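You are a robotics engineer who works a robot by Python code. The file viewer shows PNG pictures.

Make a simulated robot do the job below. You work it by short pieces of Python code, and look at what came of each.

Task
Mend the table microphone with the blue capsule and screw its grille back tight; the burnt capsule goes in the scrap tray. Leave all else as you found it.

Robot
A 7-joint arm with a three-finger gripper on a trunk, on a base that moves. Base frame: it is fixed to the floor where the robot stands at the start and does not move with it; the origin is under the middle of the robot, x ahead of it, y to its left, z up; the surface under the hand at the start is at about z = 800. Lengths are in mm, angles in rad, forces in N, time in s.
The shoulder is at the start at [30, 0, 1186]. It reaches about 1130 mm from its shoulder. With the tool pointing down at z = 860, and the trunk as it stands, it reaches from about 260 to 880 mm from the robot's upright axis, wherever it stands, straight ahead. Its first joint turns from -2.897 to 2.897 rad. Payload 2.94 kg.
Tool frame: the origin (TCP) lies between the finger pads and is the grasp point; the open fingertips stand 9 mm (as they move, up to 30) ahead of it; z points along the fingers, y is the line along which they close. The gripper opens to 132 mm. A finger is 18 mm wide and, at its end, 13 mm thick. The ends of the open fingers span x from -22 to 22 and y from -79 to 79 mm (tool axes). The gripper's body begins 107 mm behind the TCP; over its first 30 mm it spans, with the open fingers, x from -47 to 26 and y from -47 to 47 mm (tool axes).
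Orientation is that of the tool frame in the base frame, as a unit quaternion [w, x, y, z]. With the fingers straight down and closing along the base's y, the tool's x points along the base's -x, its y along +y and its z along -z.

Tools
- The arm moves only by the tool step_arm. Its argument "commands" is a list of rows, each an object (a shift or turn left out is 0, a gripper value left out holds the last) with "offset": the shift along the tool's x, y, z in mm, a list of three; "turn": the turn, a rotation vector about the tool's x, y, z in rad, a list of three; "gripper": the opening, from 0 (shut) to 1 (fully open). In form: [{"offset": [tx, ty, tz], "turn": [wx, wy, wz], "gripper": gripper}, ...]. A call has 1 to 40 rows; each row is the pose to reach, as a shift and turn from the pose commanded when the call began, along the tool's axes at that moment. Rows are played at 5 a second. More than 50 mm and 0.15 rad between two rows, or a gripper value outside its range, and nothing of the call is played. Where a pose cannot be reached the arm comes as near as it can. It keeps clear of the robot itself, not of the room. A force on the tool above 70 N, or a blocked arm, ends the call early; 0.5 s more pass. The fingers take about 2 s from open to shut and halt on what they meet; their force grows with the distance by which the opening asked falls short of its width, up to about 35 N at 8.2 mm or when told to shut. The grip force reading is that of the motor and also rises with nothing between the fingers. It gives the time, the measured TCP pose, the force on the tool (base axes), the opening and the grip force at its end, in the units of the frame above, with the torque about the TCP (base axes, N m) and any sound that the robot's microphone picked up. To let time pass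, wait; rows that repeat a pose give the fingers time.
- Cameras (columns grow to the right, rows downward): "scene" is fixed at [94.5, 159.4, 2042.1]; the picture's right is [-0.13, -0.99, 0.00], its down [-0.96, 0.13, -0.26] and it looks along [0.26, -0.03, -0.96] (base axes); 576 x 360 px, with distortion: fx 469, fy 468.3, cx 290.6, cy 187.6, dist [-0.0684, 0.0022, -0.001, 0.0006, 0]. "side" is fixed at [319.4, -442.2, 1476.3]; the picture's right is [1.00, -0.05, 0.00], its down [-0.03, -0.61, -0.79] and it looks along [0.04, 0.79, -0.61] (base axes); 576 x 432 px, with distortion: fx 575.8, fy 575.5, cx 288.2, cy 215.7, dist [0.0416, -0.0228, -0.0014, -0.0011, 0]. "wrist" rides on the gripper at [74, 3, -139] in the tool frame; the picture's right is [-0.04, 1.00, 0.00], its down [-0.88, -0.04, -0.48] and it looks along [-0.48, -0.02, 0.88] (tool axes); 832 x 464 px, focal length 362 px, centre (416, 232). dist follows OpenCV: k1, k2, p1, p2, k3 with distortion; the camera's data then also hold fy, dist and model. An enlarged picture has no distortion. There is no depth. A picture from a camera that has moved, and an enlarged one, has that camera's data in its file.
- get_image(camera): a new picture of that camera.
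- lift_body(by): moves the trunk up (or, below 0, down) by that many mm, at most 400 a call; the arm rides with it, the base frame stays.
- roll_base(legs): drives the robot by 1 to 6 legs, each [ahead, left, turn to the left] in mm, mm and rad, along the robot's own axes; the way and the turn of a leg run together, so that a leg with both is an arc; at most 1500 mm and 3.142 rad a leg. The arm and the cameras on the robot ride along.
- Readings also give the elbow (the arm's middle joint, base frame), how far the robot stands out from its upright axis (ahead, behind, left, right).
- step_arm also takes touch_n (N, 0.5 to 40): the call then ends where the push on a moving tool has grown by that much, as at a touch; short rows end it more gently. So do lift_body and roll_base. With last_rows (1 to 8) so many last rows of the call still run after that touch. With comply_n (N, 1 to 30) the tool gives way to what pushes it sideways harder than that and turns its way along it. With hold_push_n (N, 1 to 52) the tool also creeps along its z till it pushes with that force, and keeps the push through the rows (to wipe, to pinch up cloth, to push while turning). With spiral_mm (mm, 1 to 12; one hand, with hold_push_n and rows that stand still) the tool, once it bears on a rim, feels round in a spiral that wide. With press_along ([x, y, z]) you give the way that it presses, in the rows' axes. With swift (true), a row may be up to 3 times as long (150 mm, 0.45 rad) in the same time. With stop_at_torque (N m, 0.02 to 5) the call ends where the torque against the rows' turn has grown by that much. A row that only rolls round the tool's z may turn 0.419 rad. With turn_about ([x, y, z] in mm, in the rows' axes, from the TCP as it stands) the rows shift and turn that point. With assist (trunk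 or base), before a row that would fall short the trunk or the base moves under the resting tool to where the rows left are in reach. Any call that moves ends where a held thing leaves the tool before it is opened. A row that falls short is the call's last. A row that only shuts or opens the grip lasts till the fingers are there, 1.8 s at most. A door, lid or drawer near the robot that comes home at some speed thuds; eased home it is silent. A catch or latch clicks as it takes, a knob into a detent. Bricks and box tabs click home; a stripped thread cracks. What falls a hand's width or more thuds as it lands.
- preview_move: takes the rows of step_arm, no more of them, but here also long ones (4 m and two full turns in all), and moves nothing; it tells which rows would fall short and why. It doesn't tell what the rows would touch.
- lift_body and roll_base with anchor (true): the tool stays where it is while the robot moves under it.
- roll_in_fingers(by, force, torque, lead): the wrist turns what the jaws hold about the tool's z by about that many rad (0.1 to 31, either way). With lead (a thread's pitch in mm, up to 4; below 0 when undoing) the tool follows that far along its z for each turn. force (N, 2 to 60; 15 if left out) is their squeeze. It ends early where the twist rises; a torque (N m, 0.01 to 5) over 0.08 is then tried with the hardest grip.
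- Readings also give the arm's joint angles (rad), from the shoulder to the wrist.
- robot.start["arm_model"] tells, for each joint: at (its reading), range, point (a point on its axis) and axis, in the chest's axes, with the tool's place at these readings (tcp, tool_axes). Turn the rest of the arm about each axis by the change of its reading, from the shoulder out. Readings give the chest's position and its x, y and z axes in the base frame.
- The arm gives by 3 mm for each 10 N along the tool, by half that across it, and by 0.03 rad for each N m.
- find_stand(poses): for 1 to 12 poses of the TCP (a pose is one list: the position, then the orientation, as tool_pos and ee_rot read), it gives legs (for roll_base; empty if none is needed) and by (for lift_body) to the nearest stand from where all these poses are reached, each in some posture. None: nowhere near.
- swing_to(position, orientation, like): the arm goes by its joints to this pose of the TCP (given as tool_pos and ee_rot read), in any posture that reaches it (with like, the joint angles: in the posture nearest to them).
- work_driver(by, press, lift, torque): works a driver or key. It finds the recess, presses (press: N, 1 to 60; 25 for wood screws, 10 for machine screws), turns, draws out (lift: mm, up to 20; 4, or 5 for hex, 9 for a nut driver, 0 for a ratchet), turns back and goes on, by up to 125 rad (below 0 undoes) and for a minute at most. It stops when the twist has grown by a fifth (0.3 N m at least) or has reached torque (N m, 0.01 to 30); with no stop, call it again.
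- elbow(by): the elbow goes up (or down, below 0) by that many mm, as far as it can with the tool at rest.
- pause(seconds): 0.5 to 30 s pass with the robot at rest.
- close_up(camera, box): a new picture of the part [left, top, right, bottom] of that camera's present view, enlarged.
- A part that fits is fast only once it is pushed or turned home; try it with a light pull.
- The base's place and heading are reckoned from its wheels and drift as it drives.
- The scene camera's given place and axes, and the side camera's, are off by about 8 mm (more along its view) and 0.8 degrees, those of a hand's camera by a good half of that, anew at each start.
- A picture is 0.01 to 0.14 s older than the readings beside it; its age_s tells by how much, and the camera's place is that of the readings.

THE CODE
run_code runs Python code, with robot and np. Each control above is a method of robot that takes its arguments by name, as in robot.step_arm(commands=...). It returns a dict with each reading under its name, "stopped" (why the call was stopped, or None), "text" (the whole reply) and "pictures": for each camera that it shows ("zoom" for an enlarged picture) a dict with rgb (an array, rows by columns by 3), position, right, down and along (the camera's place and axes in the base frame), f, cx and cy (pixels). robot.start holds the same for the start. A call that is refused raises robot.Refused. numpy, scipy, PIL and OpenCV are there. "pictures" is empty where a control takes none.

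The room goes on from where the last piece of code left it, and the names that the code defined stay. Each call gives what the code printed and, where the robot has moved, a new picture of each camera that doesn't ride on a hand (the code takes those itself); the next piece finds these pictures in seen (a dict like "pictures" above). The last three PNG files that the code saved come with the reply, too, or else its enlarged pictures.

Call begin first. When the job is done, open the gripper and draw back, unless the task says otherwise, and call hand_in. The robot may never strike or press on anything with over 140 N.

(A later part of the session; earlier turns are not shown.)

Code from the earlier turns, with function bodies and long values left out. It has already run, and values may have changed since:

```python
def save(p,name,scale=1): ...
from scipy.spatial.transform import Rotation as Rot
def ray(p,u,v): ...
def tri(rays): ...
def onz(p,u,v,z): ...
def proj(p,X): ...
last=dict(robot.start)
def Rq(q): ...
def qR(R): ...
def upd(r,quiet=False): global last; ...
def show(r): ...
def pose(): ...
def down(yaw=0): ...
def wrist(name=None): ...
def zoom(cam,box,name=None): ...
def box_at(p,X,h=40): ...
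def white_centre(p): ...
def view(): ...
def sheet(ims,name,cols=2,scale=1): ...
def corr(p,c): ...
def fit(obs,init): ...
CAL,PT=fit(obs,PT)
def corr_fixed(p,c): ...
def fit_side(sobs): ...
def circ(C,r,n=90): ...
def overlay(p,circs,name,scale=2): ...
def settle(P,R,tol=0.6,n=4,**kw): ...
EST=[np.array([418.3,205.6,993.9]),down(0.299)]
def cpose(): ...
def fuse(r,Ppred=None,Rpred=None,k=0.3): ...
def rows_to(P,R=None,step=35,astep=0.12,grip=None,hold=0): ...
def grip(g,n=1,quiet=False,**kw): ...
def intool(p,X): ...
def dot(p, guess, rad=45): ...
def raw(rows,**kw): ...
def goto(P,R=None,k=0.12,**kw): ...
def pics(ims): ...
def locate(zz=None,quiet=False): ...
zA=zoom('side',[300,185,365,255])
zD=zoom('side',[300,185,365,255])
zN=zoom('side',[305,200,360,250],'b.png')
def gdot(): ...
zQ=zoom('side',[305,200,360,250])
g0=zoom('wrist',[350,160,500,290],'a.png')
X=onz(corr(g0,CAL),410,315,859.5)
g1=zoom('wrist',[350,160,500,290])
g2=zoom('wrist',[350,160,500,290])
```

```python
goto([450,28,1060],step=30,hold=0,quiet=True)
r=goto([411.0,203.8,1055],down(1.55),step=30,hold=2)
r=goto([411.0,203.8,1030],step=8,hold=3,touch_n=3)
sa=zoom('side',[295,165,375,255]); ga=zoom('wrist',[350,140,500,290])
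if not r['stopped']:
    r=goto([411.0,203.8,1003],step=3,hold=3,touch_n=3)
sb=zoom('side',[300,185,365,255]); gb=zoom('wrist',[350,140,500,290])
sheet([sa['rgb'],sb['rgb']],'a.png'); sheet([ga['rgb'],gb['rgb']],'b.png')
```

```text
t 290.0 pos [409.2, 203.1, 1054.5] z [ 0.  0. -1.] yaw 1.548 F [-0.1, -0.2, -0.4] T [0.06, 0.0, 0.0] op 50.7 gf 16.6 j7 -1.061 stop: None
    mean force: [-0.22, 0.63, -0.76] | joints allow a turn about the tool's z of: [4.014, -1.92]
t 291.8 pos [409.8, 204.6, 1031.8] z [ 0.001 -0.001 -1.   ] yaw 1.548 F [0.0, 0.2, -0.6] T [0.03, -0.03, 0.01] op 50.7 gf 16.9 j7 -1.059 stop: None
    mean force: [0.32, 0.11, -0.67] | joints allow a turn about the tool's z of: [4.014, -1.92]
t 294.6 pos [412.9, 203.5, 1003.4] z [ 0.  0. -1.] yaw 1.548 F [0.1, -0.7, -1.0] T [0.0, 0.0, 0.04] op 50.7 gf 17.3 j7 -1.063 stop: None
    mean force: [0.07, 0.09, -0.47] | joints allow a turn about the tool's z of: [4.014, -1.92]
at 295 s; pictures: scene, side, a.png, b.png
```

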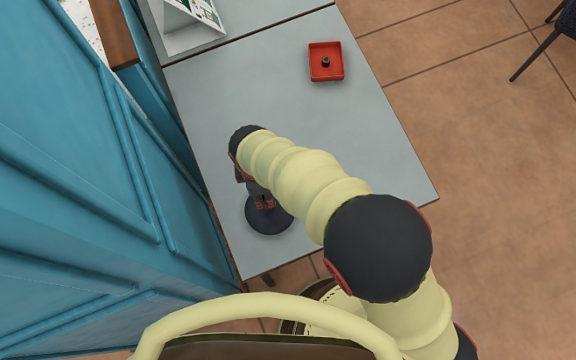

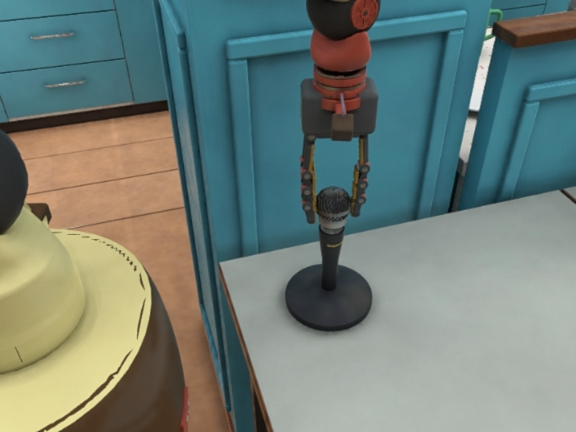

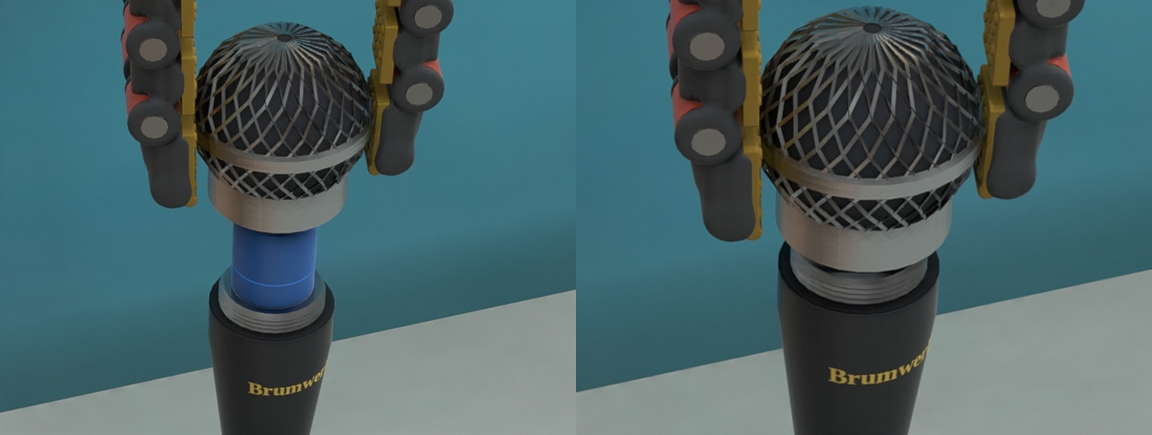

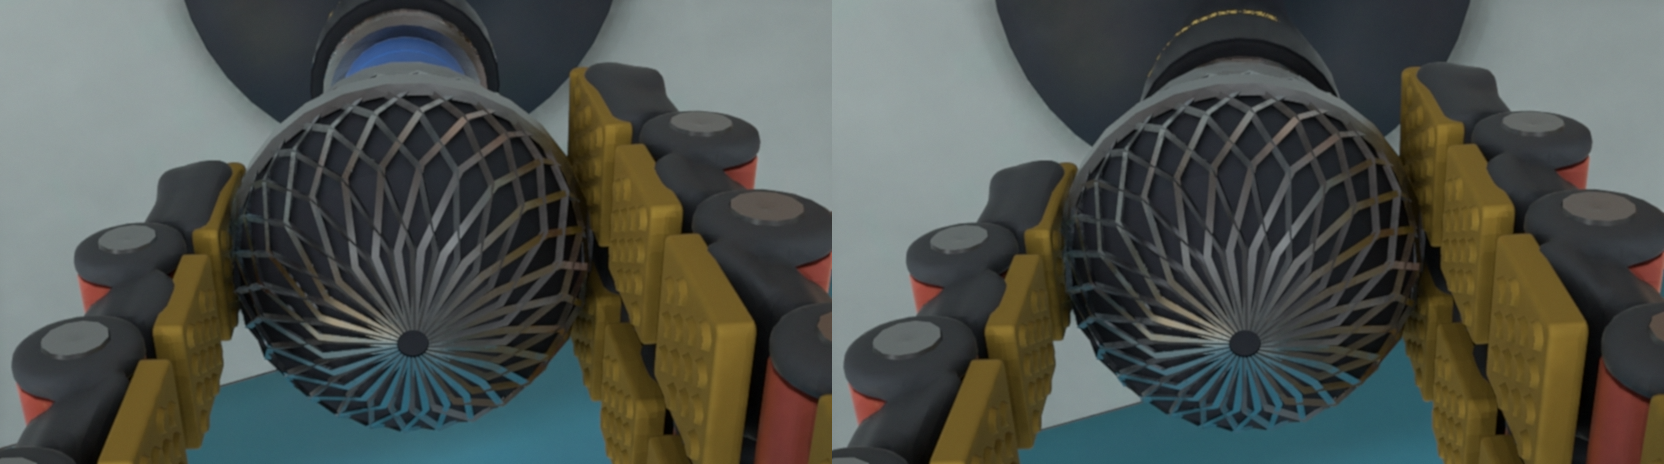

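```python
r=goto([411.0,203.6,990],step=0.8,hold=1,touch_n=3,k=0)
r=goto(EST[0]+[0,0,-1.0],hold=3,k=0)
sb=zoom('side',[300,185,365,255]); gb=zoom('wrist',[350,160,500,290],'b.png')
sheet([zD['rgb'],sb['rgb']],'a.png')
```

```text
t 297.3 pos [411.4, 202.9, 995.0] z [-0.    -0.003 -1.   ] yaw 1.548 F [-1.8, -2.5, -0.1] T [-0.07, -0.02, -0.09] op 50.7 gf 17.1 j7 -1.059 stop: stopped in row 11: the force on the tool changed by as much as was asked; the commanded pose now lies on the row's line, as far along as the tool got
    joints allow a turn about the tool's z of: [4.014, -1.92] | stopped in row 11: the force on the tool changed by as much as was asked; the commanded pose now lies on the row's line, as far along as the tool got
t 298.2 pos [411.4, 202.9, 995.0] z [-0.    -0.003 -1.   ] yaw 1.548 F [-2.5, -3.7, 2.7] T [-0.02, -0.06, -0.1] op 50.7 gf 17.0 j7 -1.058 stop: None
    mean force: [-2.96, -3.13, 2.83] | joints allow a turn about the tool's z of: [4.014, -1.92]
at 298 s; pictures: scene, side, b.png, a.png
```

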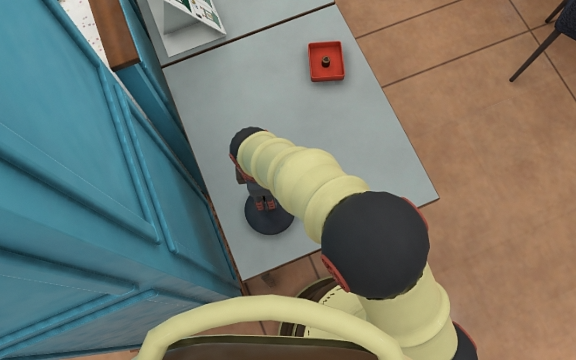

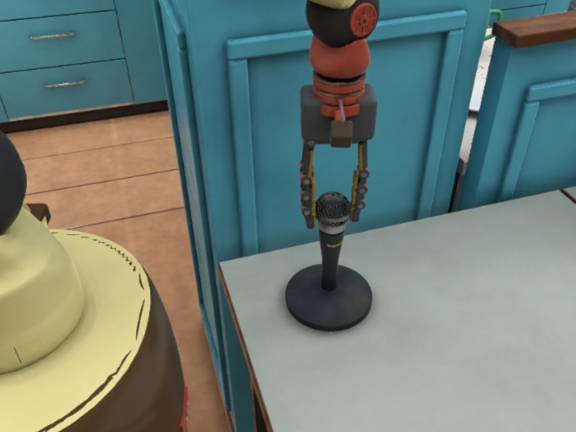

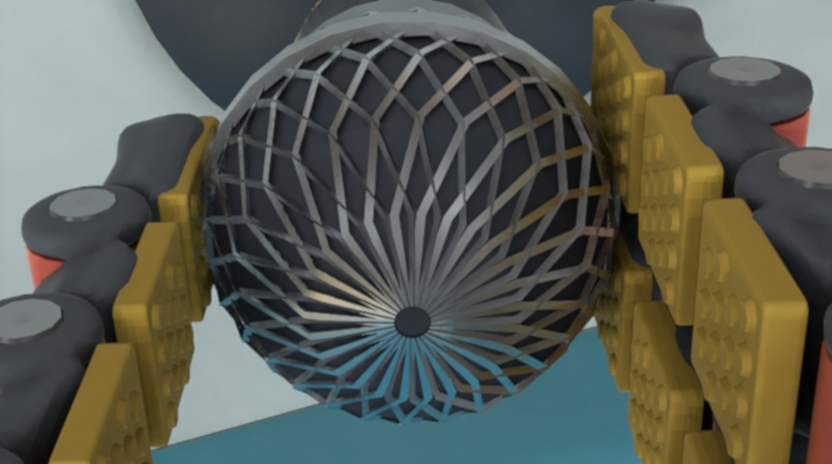

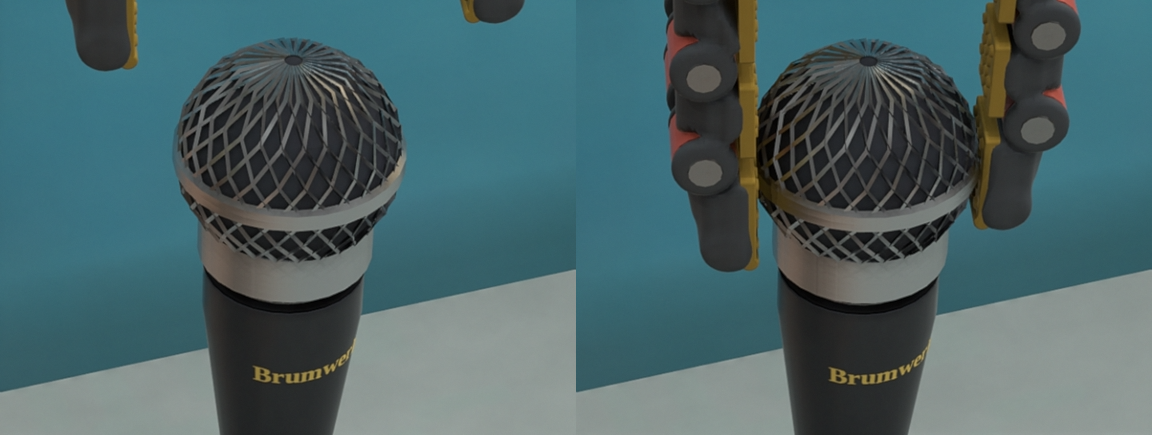

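```python
goto(EST[0]+[-0.7,-0.7,0],hold=3,k=0)
ims=[]
for y in (1.15,0.75,0.35):
    r=goto(EST[0]+[0,0,-0.1],down(y),astep=0.08,hold=2,k=0,stop_at_torque=0.2); pics(ims)
    if r['stopped']: break
sheet(ims,'a.png',1)
```

```text
t 299.1 pos [411.4, 202.9, 995.0] z [-0.    -0.003 -1.   ] yaw 1.548 F [-3.6, -3.7, 3.2] T [-0.04, -0.08, -0.09] op 50.7 gf 17.0 j7 -1.058 stop: None
    mean force: [-3.13, -3.74, 2.86] | joints allow a turn about the tool's z of: [4.014, -1.92]
t 300.6 pos [411.5, 203.0, 994.9] z [-0.002 -0.001 -1.   ] yaw 1.152 F [-0.4, -4.0, 2.2] T [-0.03, -0.01, 0.04] op 50.7 gf 16.9 j7 -0.661 stop: None
    mean force: [-0.8, -4.91, 2.36] | joints allow a turn about the tool's z of: [3.665, -2.269]
   dot [411. 321.]
t 302.1 pos [411.6, 203.0, 994.8] z [-0.001  0.002 -1.   ] yaw 0.756 F [-0.4, -3.7, 2.5] T [-0.15, -0.01, 0.03] op 50.7 gf 16.8 j7 -0.269 stop: None
    mean force: [-0.66, -4.88, 2.5] | joints allow a turn about the tool's z of: [3.142, -2.618]
   dot [411. 321.]
t 303.6 pos [411.8, 202.9, 994.7] z [-0.004  0.001 -1.   ] yaw 0.350 F [0.2, -5.3, 2.6] T [-0.03, -0.02, -0.02] op 50.7 gf 17.5 j7 0.138 stop: None
    mean force: [-0.76, -4.62, 1.91] | joints allow a turn about the tool's z of: [2.793, -3.142]
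   dot [412. 320.]
at 304 s; pictures: scene, side, a.png
```

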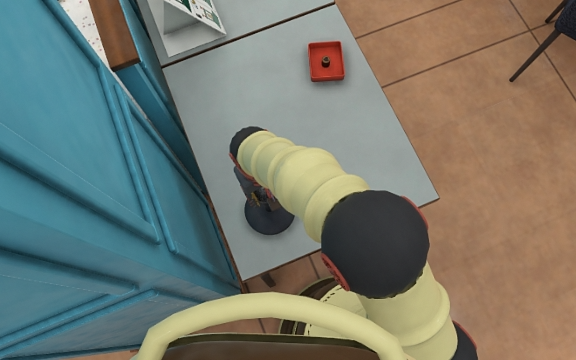

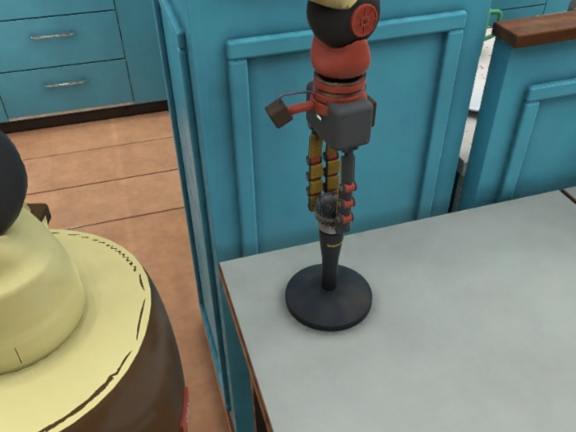

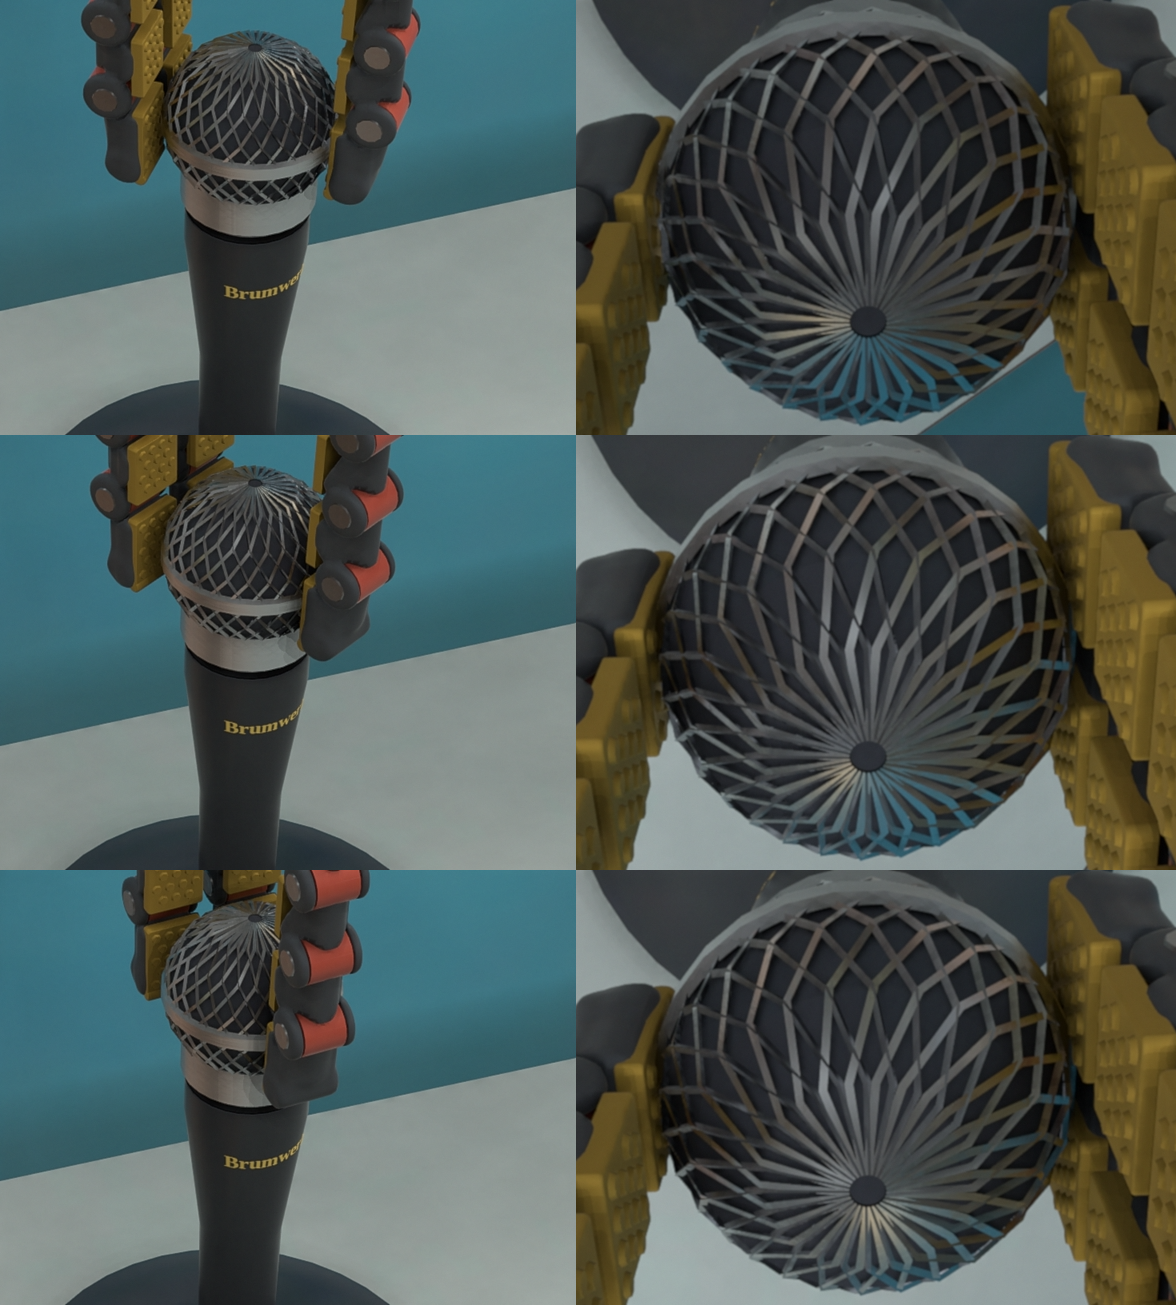

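```python
grip(0.40,2,quiet=True); grip(0.50,3)
print(EST[0])
goto(EST[0],down(2.3),hold=3,k=0)
X,z=locate(1013.2); save(z,'b.png'); print(EST[0])
```

```text
t 306.6 pos [411.4, 202.4, 994.6] z [-0.004 -0.001 -1.   ] yaw 0.350 F [0.1, -0.4, 0.5] T [-0.01, -0.01, 0.03] op 66.1 gf 0.1 j7 0.136 stop: None
    mean force: [-0.06, 0.02, 0.0] | joints allow a turn about the tool's z of: [2.793, -3.142]
[410.7 202.2 993.7]
t 310.6 pos [411.0, 203.1, 995.3] z [-0.001 -0.002 -1.   ] yaw 2.303 F [-1.1, 0.7, 0.0] T [-0.01, -0.05, -0.01] op 66.1 gf 0.0 j7 -1.812 stop: None
    mean force: [-0.23, 0.05, -0.34] | joints allow a turn about the tool's z of: [4.712, -1.047]
dot [423. 323.] [ 410.2  202.9 1013.2] [ -0.3   0.8 -17.9]
[410.7 202.2 993.7]
at 311 s; pictures: scene, side, b.png
```

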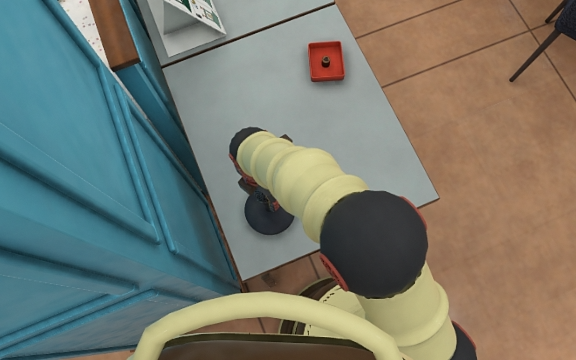

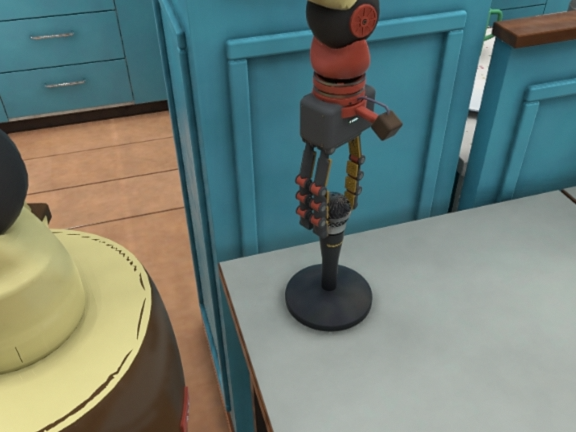

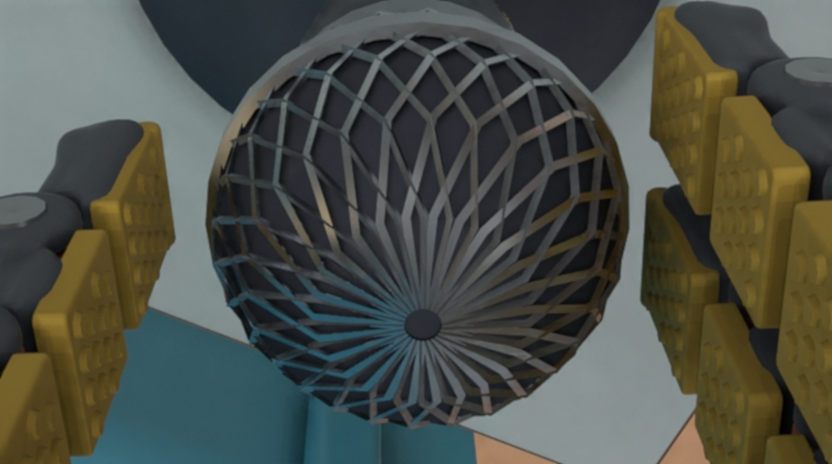

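```python
goto(EST[0]+[-0.4,0,0],hold=2,k=0,quiet=True)
r=robot.roll_in_fingers(by=6.28,force=12,lead=1.5); upd(r)
sb=zoom('side',[300,185,365,255]); sheet([zD['rgb'],sb['rgb']],'a.png')
```

```text
t 330.7 pos [410.4, 201.7, 993.8] z [ 0.002 -0.001 -1.   ] yaw -0.836 F [-0.9, -0.4, 0.7] T [0.02, 0.01, -0.04] op 75.0 gf 0.1 j7 1.325 stop: None
    mean force: [0.0, 0.03, -0.03] | fingers rolled: 6.283 | strokes: 3
at 331 s; pictures: scene, side, a.png
```

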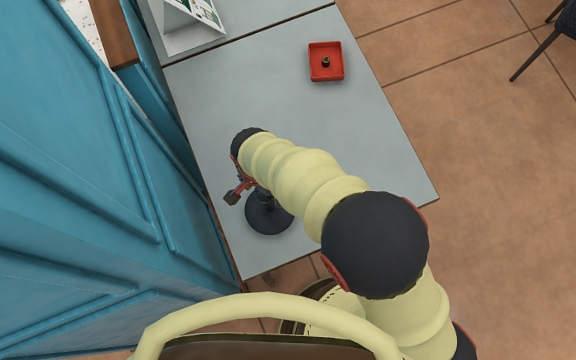

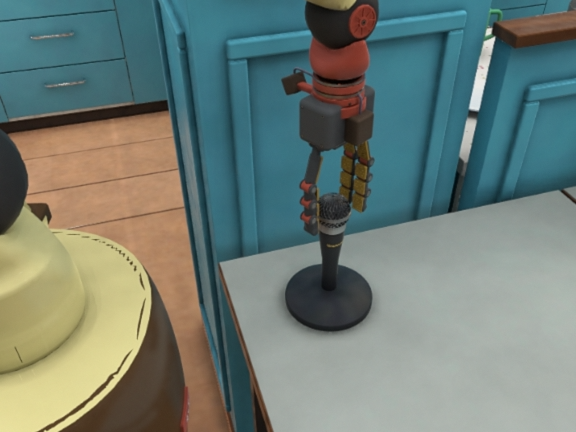

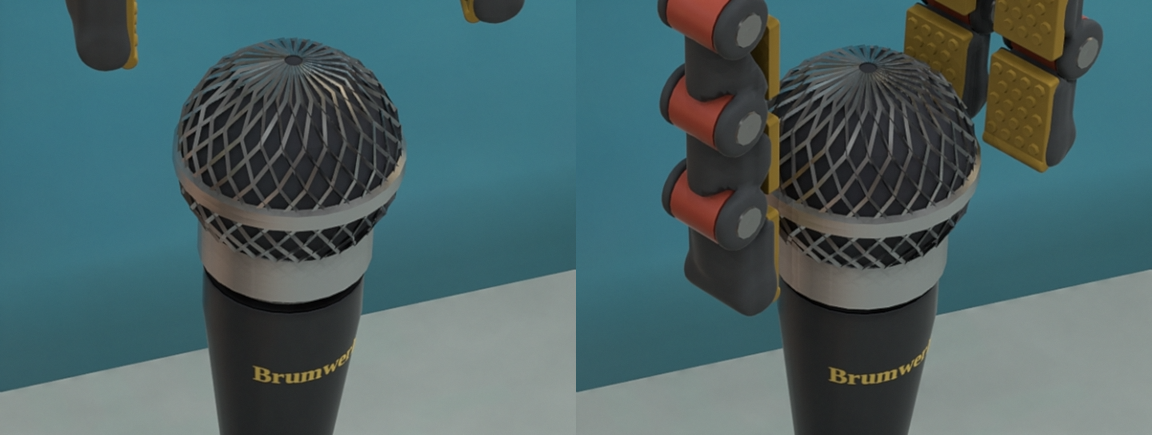

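```python
EST[0]=np.array([410.3,202.2,992.4]); EST[1]=down(-0.836)
goto(EST[0],down(2.3),hold=3,k=0)
X,z=locate(1011.6)
r=robot.roll_in_fingers(by=6.28,force=12,lead=1.5); upd(r)
sb=zoom('side',[300,185,365,255]); sheet([zA['rgb'],sb['rgb']],'a.png')
```

```text
t 336.8 pos [410.7, 201.8, 994.4] z [ 0.003  0.003 -1.   ] yaw 2.297 F [0.2, -0.6, 0.1] T [-0.02, 0.01, 0.02] op 75.0 gf 0.1 j7 -1.813 stop: None
    mean force: [-0.37, -0.2, 0.23] | joints allow a turn about the tool's z of: [4.712, -1.047]
dot [403. 322.] [ 411.5  203.1 1011.6] [ -0.4  -1.5 -17.2]
t 356.0 pos [410.6, 202.4, 993.1] z [ 0.012 -0.003 -1.   ] yaw -0.836 F [0.4, 1.1, 0.3] T [0.0, 0.02, 0.0] op 64.0 gf 0.1 j7 1.339 stop: None
    mean force: [0.26, -0.28, -0.45] | fingers rolled: 6.283 | strokes: 3
at 356 s; pictures: scene, side, a.png
```

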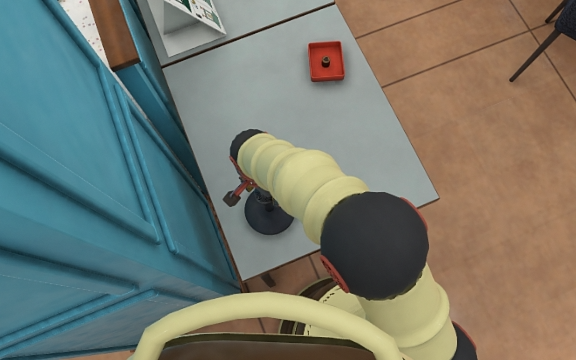

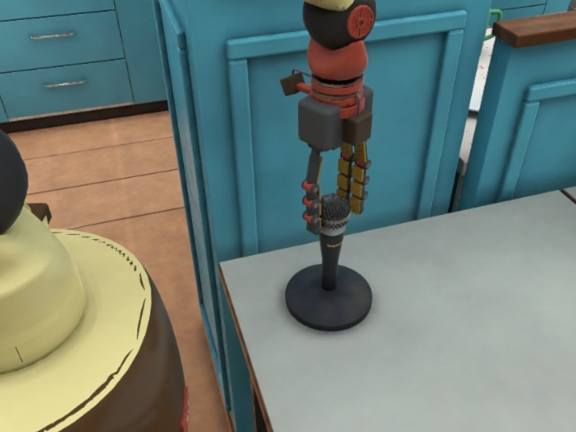

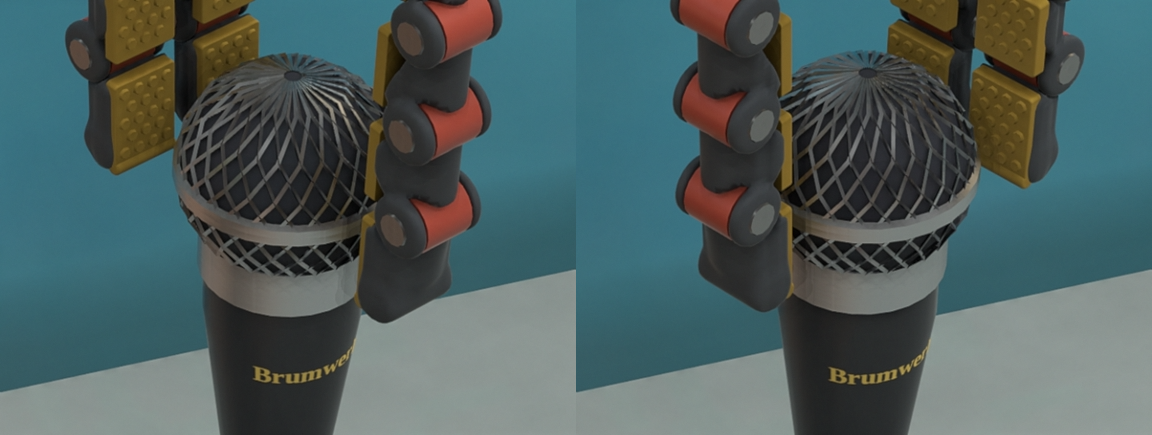

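```python
EST[0]=np.array([410.0,202.2,991.2]); EST[1]=Rot.from_rotvec([0,-0.002,0])*down(-0.836)
goto([410.6,202.6,990.5],down(2.6),hold=3,k=0)
X,z=locate(1010.1)
grip(0.42,2,quiet=True); grip(0.345,4)
for y in (1.8,1.0,0.2):
    r=goto(EST[0]+[0,0,-0.19],down(y),astep=0.08,hold=2,k=0,stop_at_torque=0.15)
    if r['stopped']: break
sb=zoom('side',[300,185,365,255]); sheet([zA['rgb'],sb['rgb']],'a.png')
```

```text
t 359.5 pos [410.8, 202.9, 992.6] z [ 0.003  0.003 -1.   ] yaw -2.528 F [0.6, -0.1, -0.3] T [0.03, -0.03, 0.01] op 64.0 gf 0.1 j7 3.011 stop: None
    out of reach, approached as far as the arm can: row 15 (row 15: joint 7 at its end (1 is at the shoulder); short by 0.0 mm and 0.087 rad) | joints allow a turn about the tool's z of: [0.0, -5.934]
dot [414. 321.] [ 410.5  202.8 1010.1] [ -0.2  -0.2 -17.5]
t 362.1 pos [411.0, 203.3, 992.7] z [ 0.001  0.003 -1.   ] yaw -2.528 F [-0.9, 1.9, -0.1] T [0.0, 0.01, 0.02] op 51.3 gf 18.4 j7 3.011 stop: None
    mean force: [-0.46, 0.97, 0.33] | joints allow a turn about the tool's z of: [0.0, -5.934]
t 363.9 pos [411.6, 201.8, 991.8] z [-0.006  0.023 -1.   ] yaw -2.595 F [-3.8, 5.6, 1.0] T [-0.08, -0.04, 0.04] op 51.3 gf 18.1 j7 3.023 stop: None
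    out of reach, approached as far as the arm can: row 2 (row 2: joint 7 at its end (1 is at the shoulder); short by 2.0 mm and 0.087 rad) | joints allow a turn about the tool's z of: [0.0, -5.934]
t 364.8 pos [410.8, 199.8, 992.1] z [-0.01   0.041 -0.999] yaw -2.649 F [-3.0, 7.7, 4.2] T [-0.02, -0.01, -0.02] op 51.3 gf 18.3 j7 3.03 stop: None
    out of reach, approached as far as the arm can: row 2 (row 2: joint 7 at its end (1 is at the shoulder); short by 2.0 mm and 0.105 rad) | joints allow a turn about the tool's z of: [0.0, -5.934]
t 365.6 pos [411.1, 198.8, 993.4] z [-0.017  0.054 -0.998] yaw -2.678 F [-2.5, 6.9, 2.9] T [-0.01, -0.07, 0.04] op 51.3 gf 18.2 j7 3.028 stop: None
    out of reach, approached as far as the arm can: row 1 (row 1: joint 7 at its end (1 is at the shoulder); short by 1.0 mm and 0.052 rad) | joints allow a turn about the tool's z of: [0.0, -5.934]
at 366 s; pictures: scene, side, a.png
```

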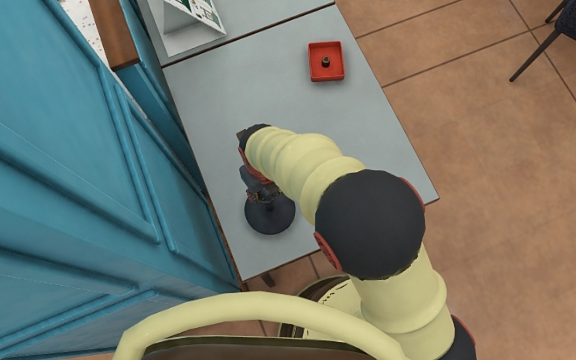

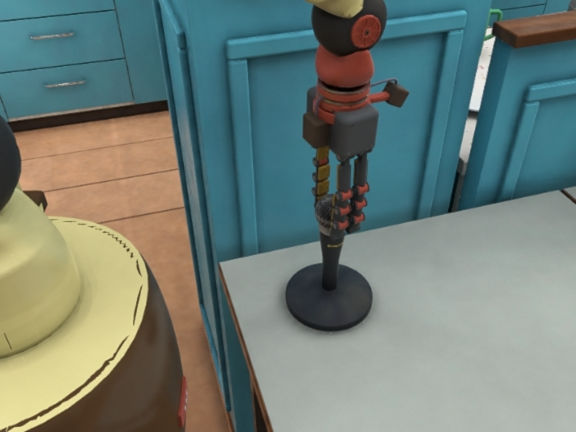

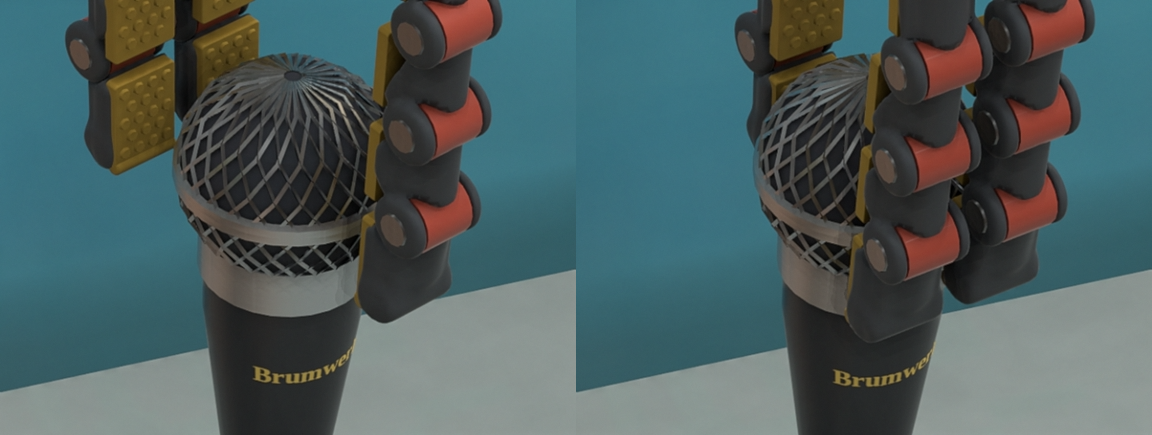

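```python
grip(0.40,2,quiet=True); grip(0.55,3)
EST[0]=np.array(last['tool_pos'],float); EST[1]=Rq(last['ee_rot'])
goto(EST[0]+[0,-2,50],step=12,hold=1,k=1)
goto([411,203,1045],down(-1.6),hold=0,k=0.5)
goto([411,203,1045],down(0),hold=0,k=0.3,quiet=True)
goto([411,203,1045],down(1.3),hold=1,k=0.3,quiet=True)
goto([411,203,1045],down(2.5),hold=4,k=0.3)
print(last['joint angles'])
sb=zoom('side',[300,185,365,255]); sheet([zA['rgb'],sb['rgb']],'a.png')
w=wrist(); z=zoom('wrist',box_at(w,[411,203,1000],45),'b.png'); q=corr(z,CAL); print(proj(q,[411,203,1010]))
```

```text
t 368.9 pos [412.0, 199.0, 992.0] z [-0.019  0.055 -0.998] yaw -2.678 F [0.4, -0.4, 0.3] T [0.02, -0.01, -0.03] op 72.3 gf 0.1 j7 3.011 stop: None
    mean force: [-0.54, 0.99, -0.02] | joints allow a turn about the tool's z of: [0.0, -5.934]
t 370.6 pos [412.5, 193.3, 1041.5] z [-0.021  0.061 -0.998] yaw -2.678 F [0.3, 1.1, -0.3] T [0.0, -0.04, 0.01] op 72.3 gf 0.0 j7 3.009 stop: None
    joints allow a turn about the tool's z of: [0.0, -5.934]
t 372.7 pos [411.4, 204.0, 1044.0] z [ 0.001  0.001 -1.   ] yaw -1.600 F [0.3, 0.1, -0.3] T [0.02, 0.0, 0.01] op 72.3 gf 0.0 j7 2.086 stop: None
    joints allow a turn about the tool's z of: [0.873, -5.061]
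t 381.6 pos [410.2, 203.7, 1043.9] z [ 0.002 -0.001 -1.   ] yaw 2.503 F [-0.4, -0.7, 0.0] T [0.01, 0.04, 0.01] op 72.3 gf 0.1 j7 -2.016 stop: None
    mean force: [0.09, 0.13, 0.09] | joints allow a turn about the tool's z of: [4.887, -0.873]
[-0.489, 0.119, 0.269, 2.122, 0.002, 0.627, -2.016]
[445.08733502 266.57146352]
at 382 s; pictures: scene, side, a.png, b.png
```

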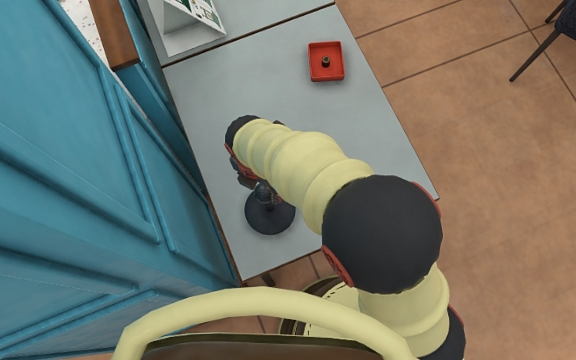

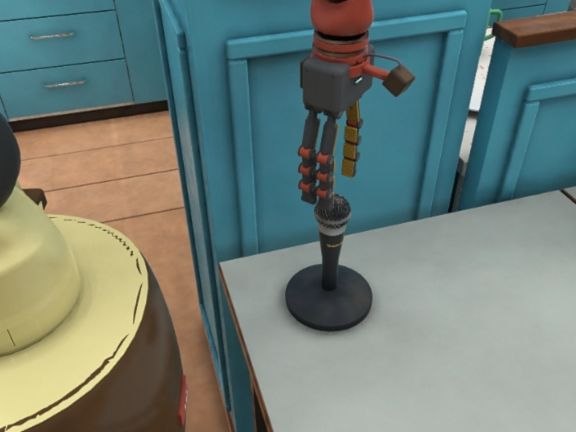

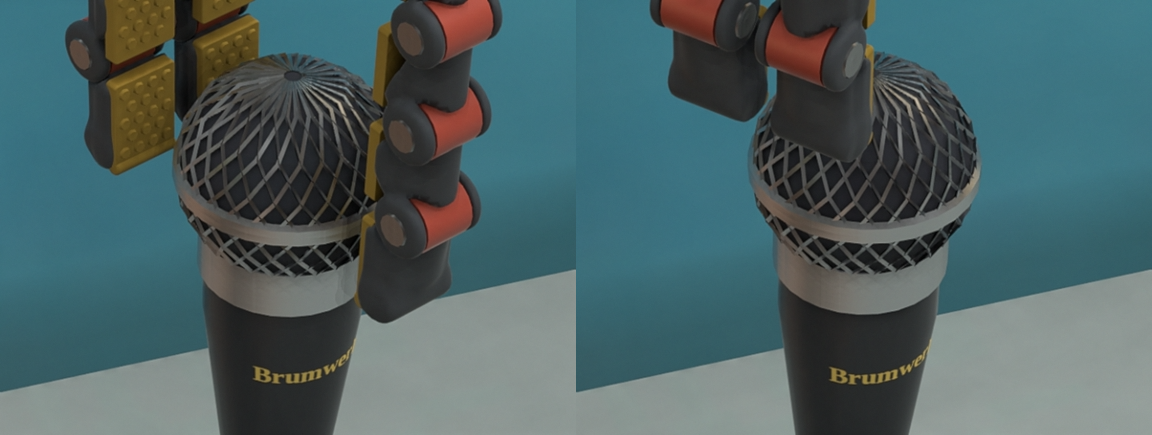

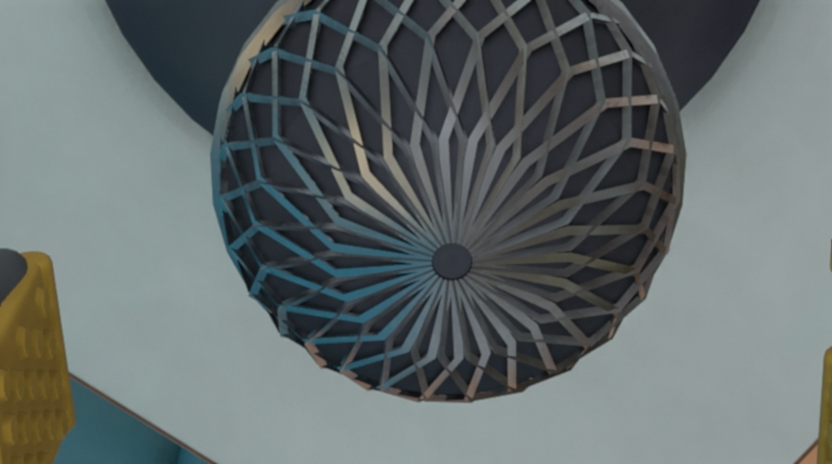

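```python
goto([410.9,202.8,991],down(2.5),step=12,hold=3)
X,z=locate(1010.1)
grip(0.42,2,quiet=True); grip(0.345,4)
for y in (1.7,0.9,0.1):
    r=goto(EST[0]+[0,0,-0.19],down(y),astep=0.08,hold=2,k=0,stop_at_torque=0.15)
    if r['stopped'] or 'out of reach' in r['text']: break
sb=zoom('side',[300,185,365,255]); sheet([zA['rgb'],sb['rgb']],'a.png')
```

```text
t 383.3 pos [410.9, 203.4, 991.1] z [ 0.003  0.001 -1.   ] yaw 2.503 F [0.0, -0.2, -0.5] T [0.01, -0.04, 0.0] op 72.3 gf 0.0 j7 -2.016 stop: None
    mean force: [0.33, 0.08, -0.34] | joints allow a turn about the tool's z of: [4.887, -0.873]
dot [423. 321.] [ 409.8  203.3 1010.1] [ -0.8   0.7 -19. ]
t 386.1 pos [410.8, 202.1, 991.0] z [-0.003 -0.001 -1.   ] yaw 2.501 F [0.3, -1.1, -0.4] T [0.03, -0.01, -0.04] op 51.6 gf 20.2 j7 -2.012 stop: None
    mean force: [-0.13, -0.89, 0.22] | joints allow a turn about the tool's z of: [4.887, -0.873]
t 388.8 pos [411.3, 202.0, 990.8] z [-0.003 -0.    -1.   ] yaw 1.701 F [0.3, -3.9, 0.0] T [0.01, -0.06, 0.05] op 51.2 gf 20.0 j7 -1.213 stop: None
    mean force: [0.64, -3.3, -0.17] | joints allow a turn about the tool's z of: [4.189, -1.745]
t 391.3 pos [411.1, 201.1, 989.8] z [-0.003  0.001 -1.   ] yaw 0.904 F [1.3, -0.4, -0.5] T [-0.01, 0.05, 0.03] op 51.2 gf 20.5 j7 -0.417 stop: None
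    mean force: [0.76, -1.57, 0.31] | joints allow a turn about the tool's z of: [3.316, -2.618]
t 393.8 pos [410.9, 200.7, 989.6] z [ 0.  0. -1.] yaw 0.100 F [3.7, -1.7, 0.1] T [0.07, -0.03, 0.02] op 51.2 gf 19.9 j7 0.387 stop: None
    mean force: [3.02, -3.27, -0.2] | joints allow a turn about the tool's z of: [2.618, -3.316]
at 394 s; pictures: scene, side, a.png
```

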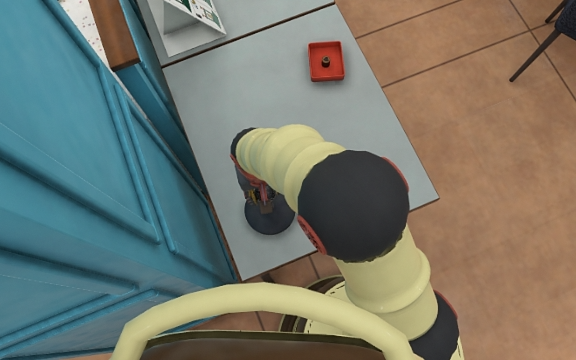

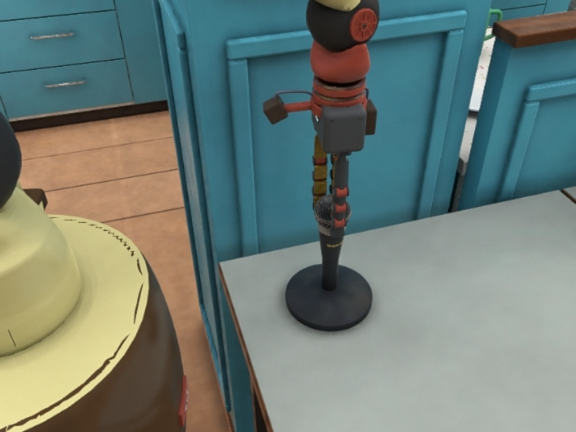

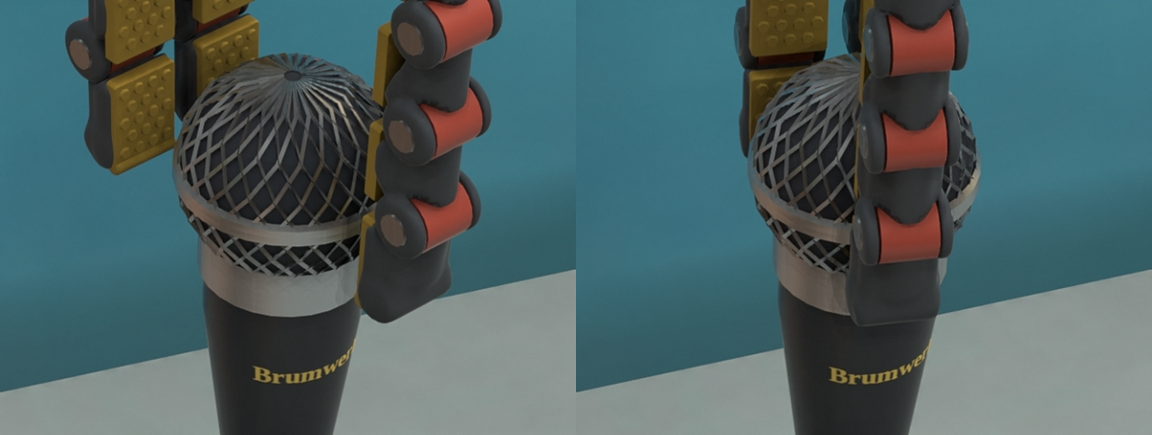

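```python
grip(0.40,2,quiet=True); grip(0.50,2)
goto([410.9,202.4,990.5],down(1.3),hold=0,k=0,quiet=True)
goto([410.9,202.4,990.5],down(2.5),hold=3,k=0)
X,z=locate(1009.5)
grip(0.42,2,quiet=True); grip(0.345,2,quiet=True); grip(0.0,3)
for y in (1.9,1.3,0.7,0.1):
    r=goto(EST[0]+[0,0,-0.15],down(y),astep=0.05,hold=2,k=0,stop_at_torque=0.15)
    if r['stopped'] or 'out of reach' in r['text'] or r['ft_torque'][2]>0.15: break
ims=[];pics(ims);sheet(ims,'a.png',1)
```

```text
t 396.0 pos [410.4, 202.4, 990.3] z [-0.004 -0.    -1.   ] yaw 0.098 F [0.3, 0.0, -0.2] T [-0.03, 0.02, 0.01] op 66.2 gf 0.0 j7 0.391 stop: None
    mean force: [-0.1, -0.01, 0.29] | joints allow a turn about the tool's z of: [2.618, -3.316]
t 401.2 pos [410.7, 203.0, 990.7] z [-0.004  0.001 -1.   ] yaw 2.499 F [0.4, 0.9, 0.5] T [0.03, -0.01, 0.01] op 66.2 gf 0.0 j7 -2.016 stop: None
    mean force: [0.4, -0.17, 0.34] | joints allow a turn about the tool's z of: [4.887, -0.873]
dot [421. 325.] [ 409.   202.9 1009.5] [ -1.4   1.1 -18.8]
t 404.6 pos [409.9, 201.1, 990.7] z [-0.002  0.001 -1.   ] yaw 2.496 F [-2.5, 0.9, 0.2] T [0.03, -0.05, -0.03] op 50.9 gf 33.6 j7 -2.018 stop: None
    mean force: [-2.16, 0.32, 0.21] | joints allow a turn about the tool's z of: [4.887, -0.873]
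t 407.7 pos [409.6, 201.1, 990.5] z [-0.001 -0.002 -1.   ] yaw 1.899 F [-0.5, -2.3, 1.5] T [0.03, -0.04, -0.01] op 50.9 gf 33.6 j7 -1.412 stop: None
    mean force: [0.27, -2.0, 1.4] | joints allow a turn about the tool's z of: [4.363, -1.571]
t 410.6 pos [409.5, 201.2, 990.4] z [-0.004 -0.001 -1.   ] yaw 1.297 F [-1.3, -0.6, 1.9] T [0.01, 0.02, 0.04] op 50.9 gf 32.8 j7 -0.813 stop: None
    mean force: [-0.55, -0.69, 2.07] | joints allow a turn about the tool's z of: [3.665, -2.094]
t 413.8 pos [409.4, 201.3, 990.2] z [-0.004  0.001 -1.   ] yaw 0.696 F [-0.7, -1.0, -0.7] T [0.03, -0.03, 0.09] op 50.9 gf 33.5 j7 -0.216 stop: None
    mean force: [-0.03, -1.06, -0.07] | joints allow a turn about the tool's z of: [3.142, -2.793]
t 417.1 pos [409.4, 201.4, 990.1] z [-0.004  0.006 -1.   ] yaw 0.152 F [-0.4, -0.6, 0.6] T [0.03, -0.01, -0.19] op 50.9 gf 34.2 j7 0.319 stop: stopped in row 13: the torque grew by the amount asked; the commanded pose is now the measured one
    joints allow a turn about the tool's z of: [2.618, -3.316] | stopped in row 13: the torque grew by the amount asked; the commanded pose is now the measured one
   dot [414. 326.]
at 417 s; pictures: scene, side, a.png
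```

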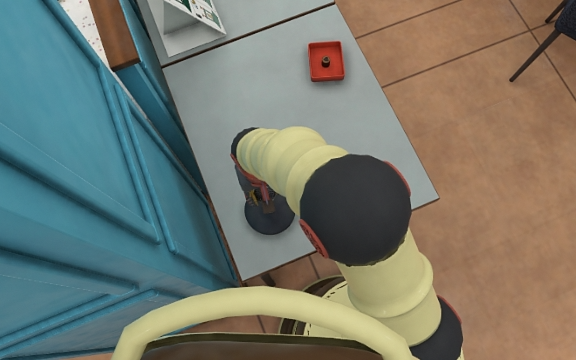

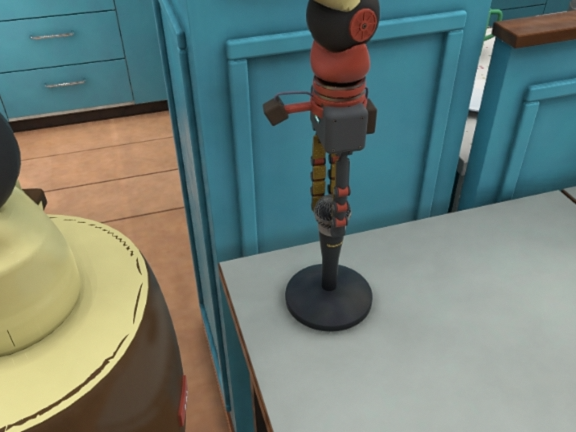

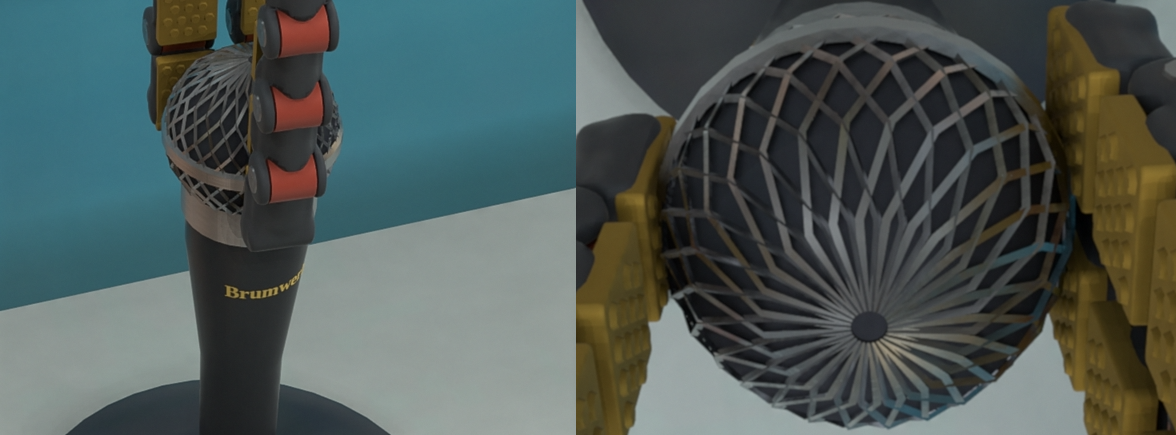

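```python
ims=[]
r=robot.step_arm(commands=[{'offset':[0,0,1.0],'turn':[0,0,0.015]},{'offset':[0,0,2.0],'turn':[0,0,0.03]}]+[{'offset':[0,0,2.0],'turn':[0,0,0.03]}]*2); upd(r)
for i in range(4):
    r=robot.step_arm(commands=[{'turn':[0,0,0.025*k]} for k in (1,2,3,3,3)]); upd(r); pics(ims)
    if r['ft_torque'][2]>0.42: break
sheet(ims,'a.png',1)
```

```text
t 417.9 pos [409.4, 201.4, 990.1] z [-0.002  0.006 -1.   ] yaw 0.142 F [-1.3, -2.2, 6.5] T [-0.02, 0.03, 0.22] op 50.9 gf 33.5 j7 0.332 stop: None
    mean force: [-1.17, -1.78, 6.52] | joints allow a turn about the tool's z of: [2.618, -3.316]
t 419.0 pos [409.4, 201.4, 990.1] z [-0.002  0.004 -1.   ] yaw 0.066 F [-1.4, -1.9, 4.3] T [0.06, -0.03, 0.27] op 50.9 gf 33.4 j7 0.408 stop: None
    mean force: [-1.2, -1.95, 4.27] | joints allow a turn about the tool's z of: [2.443, -3.316]
   dot [414. 326.]
t 420.1 pos [410.6, 201.9, 990.8] z [-0.002  0.004 -1.   ] yaw -0.006 F [-0.7, -1.8, 4.5] T [0.04, -0.01, 0.31] op 50.9 gf 33.9 j7 0.48 stop: None
    mean force: [-1.22, -1.67, 4.42] | joints allow a turn about the tool's z of: [2.443, -3.491]
   dot [414. 326.]
t 421.2 pos [410.6, 202.0, 990.8] z [-0.002  0.004 -1.   ] yaw -0.082 F [-1.3, -2.0, 6.4] T [0.02, 0.03, 0.32] op 50.9 gf 33.8 j7 0.557 stop: None
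    mean force: [-1.48, -1.98, 6.88] | joints allow a turn about the tool's z of: [2.443, -3.491]
   dot [413. 325.]
t 422.3 pos [410.8, 202.0, 990.7] z [ 0.     0.002 -1.   ] yaw -0.134 F [0.3, -1.3, 3.9] T [-0.04, 0.01, 0.84] op 50.9 gf 34.0 j7 0.616 stop: None
    mean force: [-0.81, -2.25, 3.36] | joints allow a turn about the tool's z of: [2.269, -3.665]
   dot [412. 324.]
at 422 s; pictures: scene, side, a.png
```

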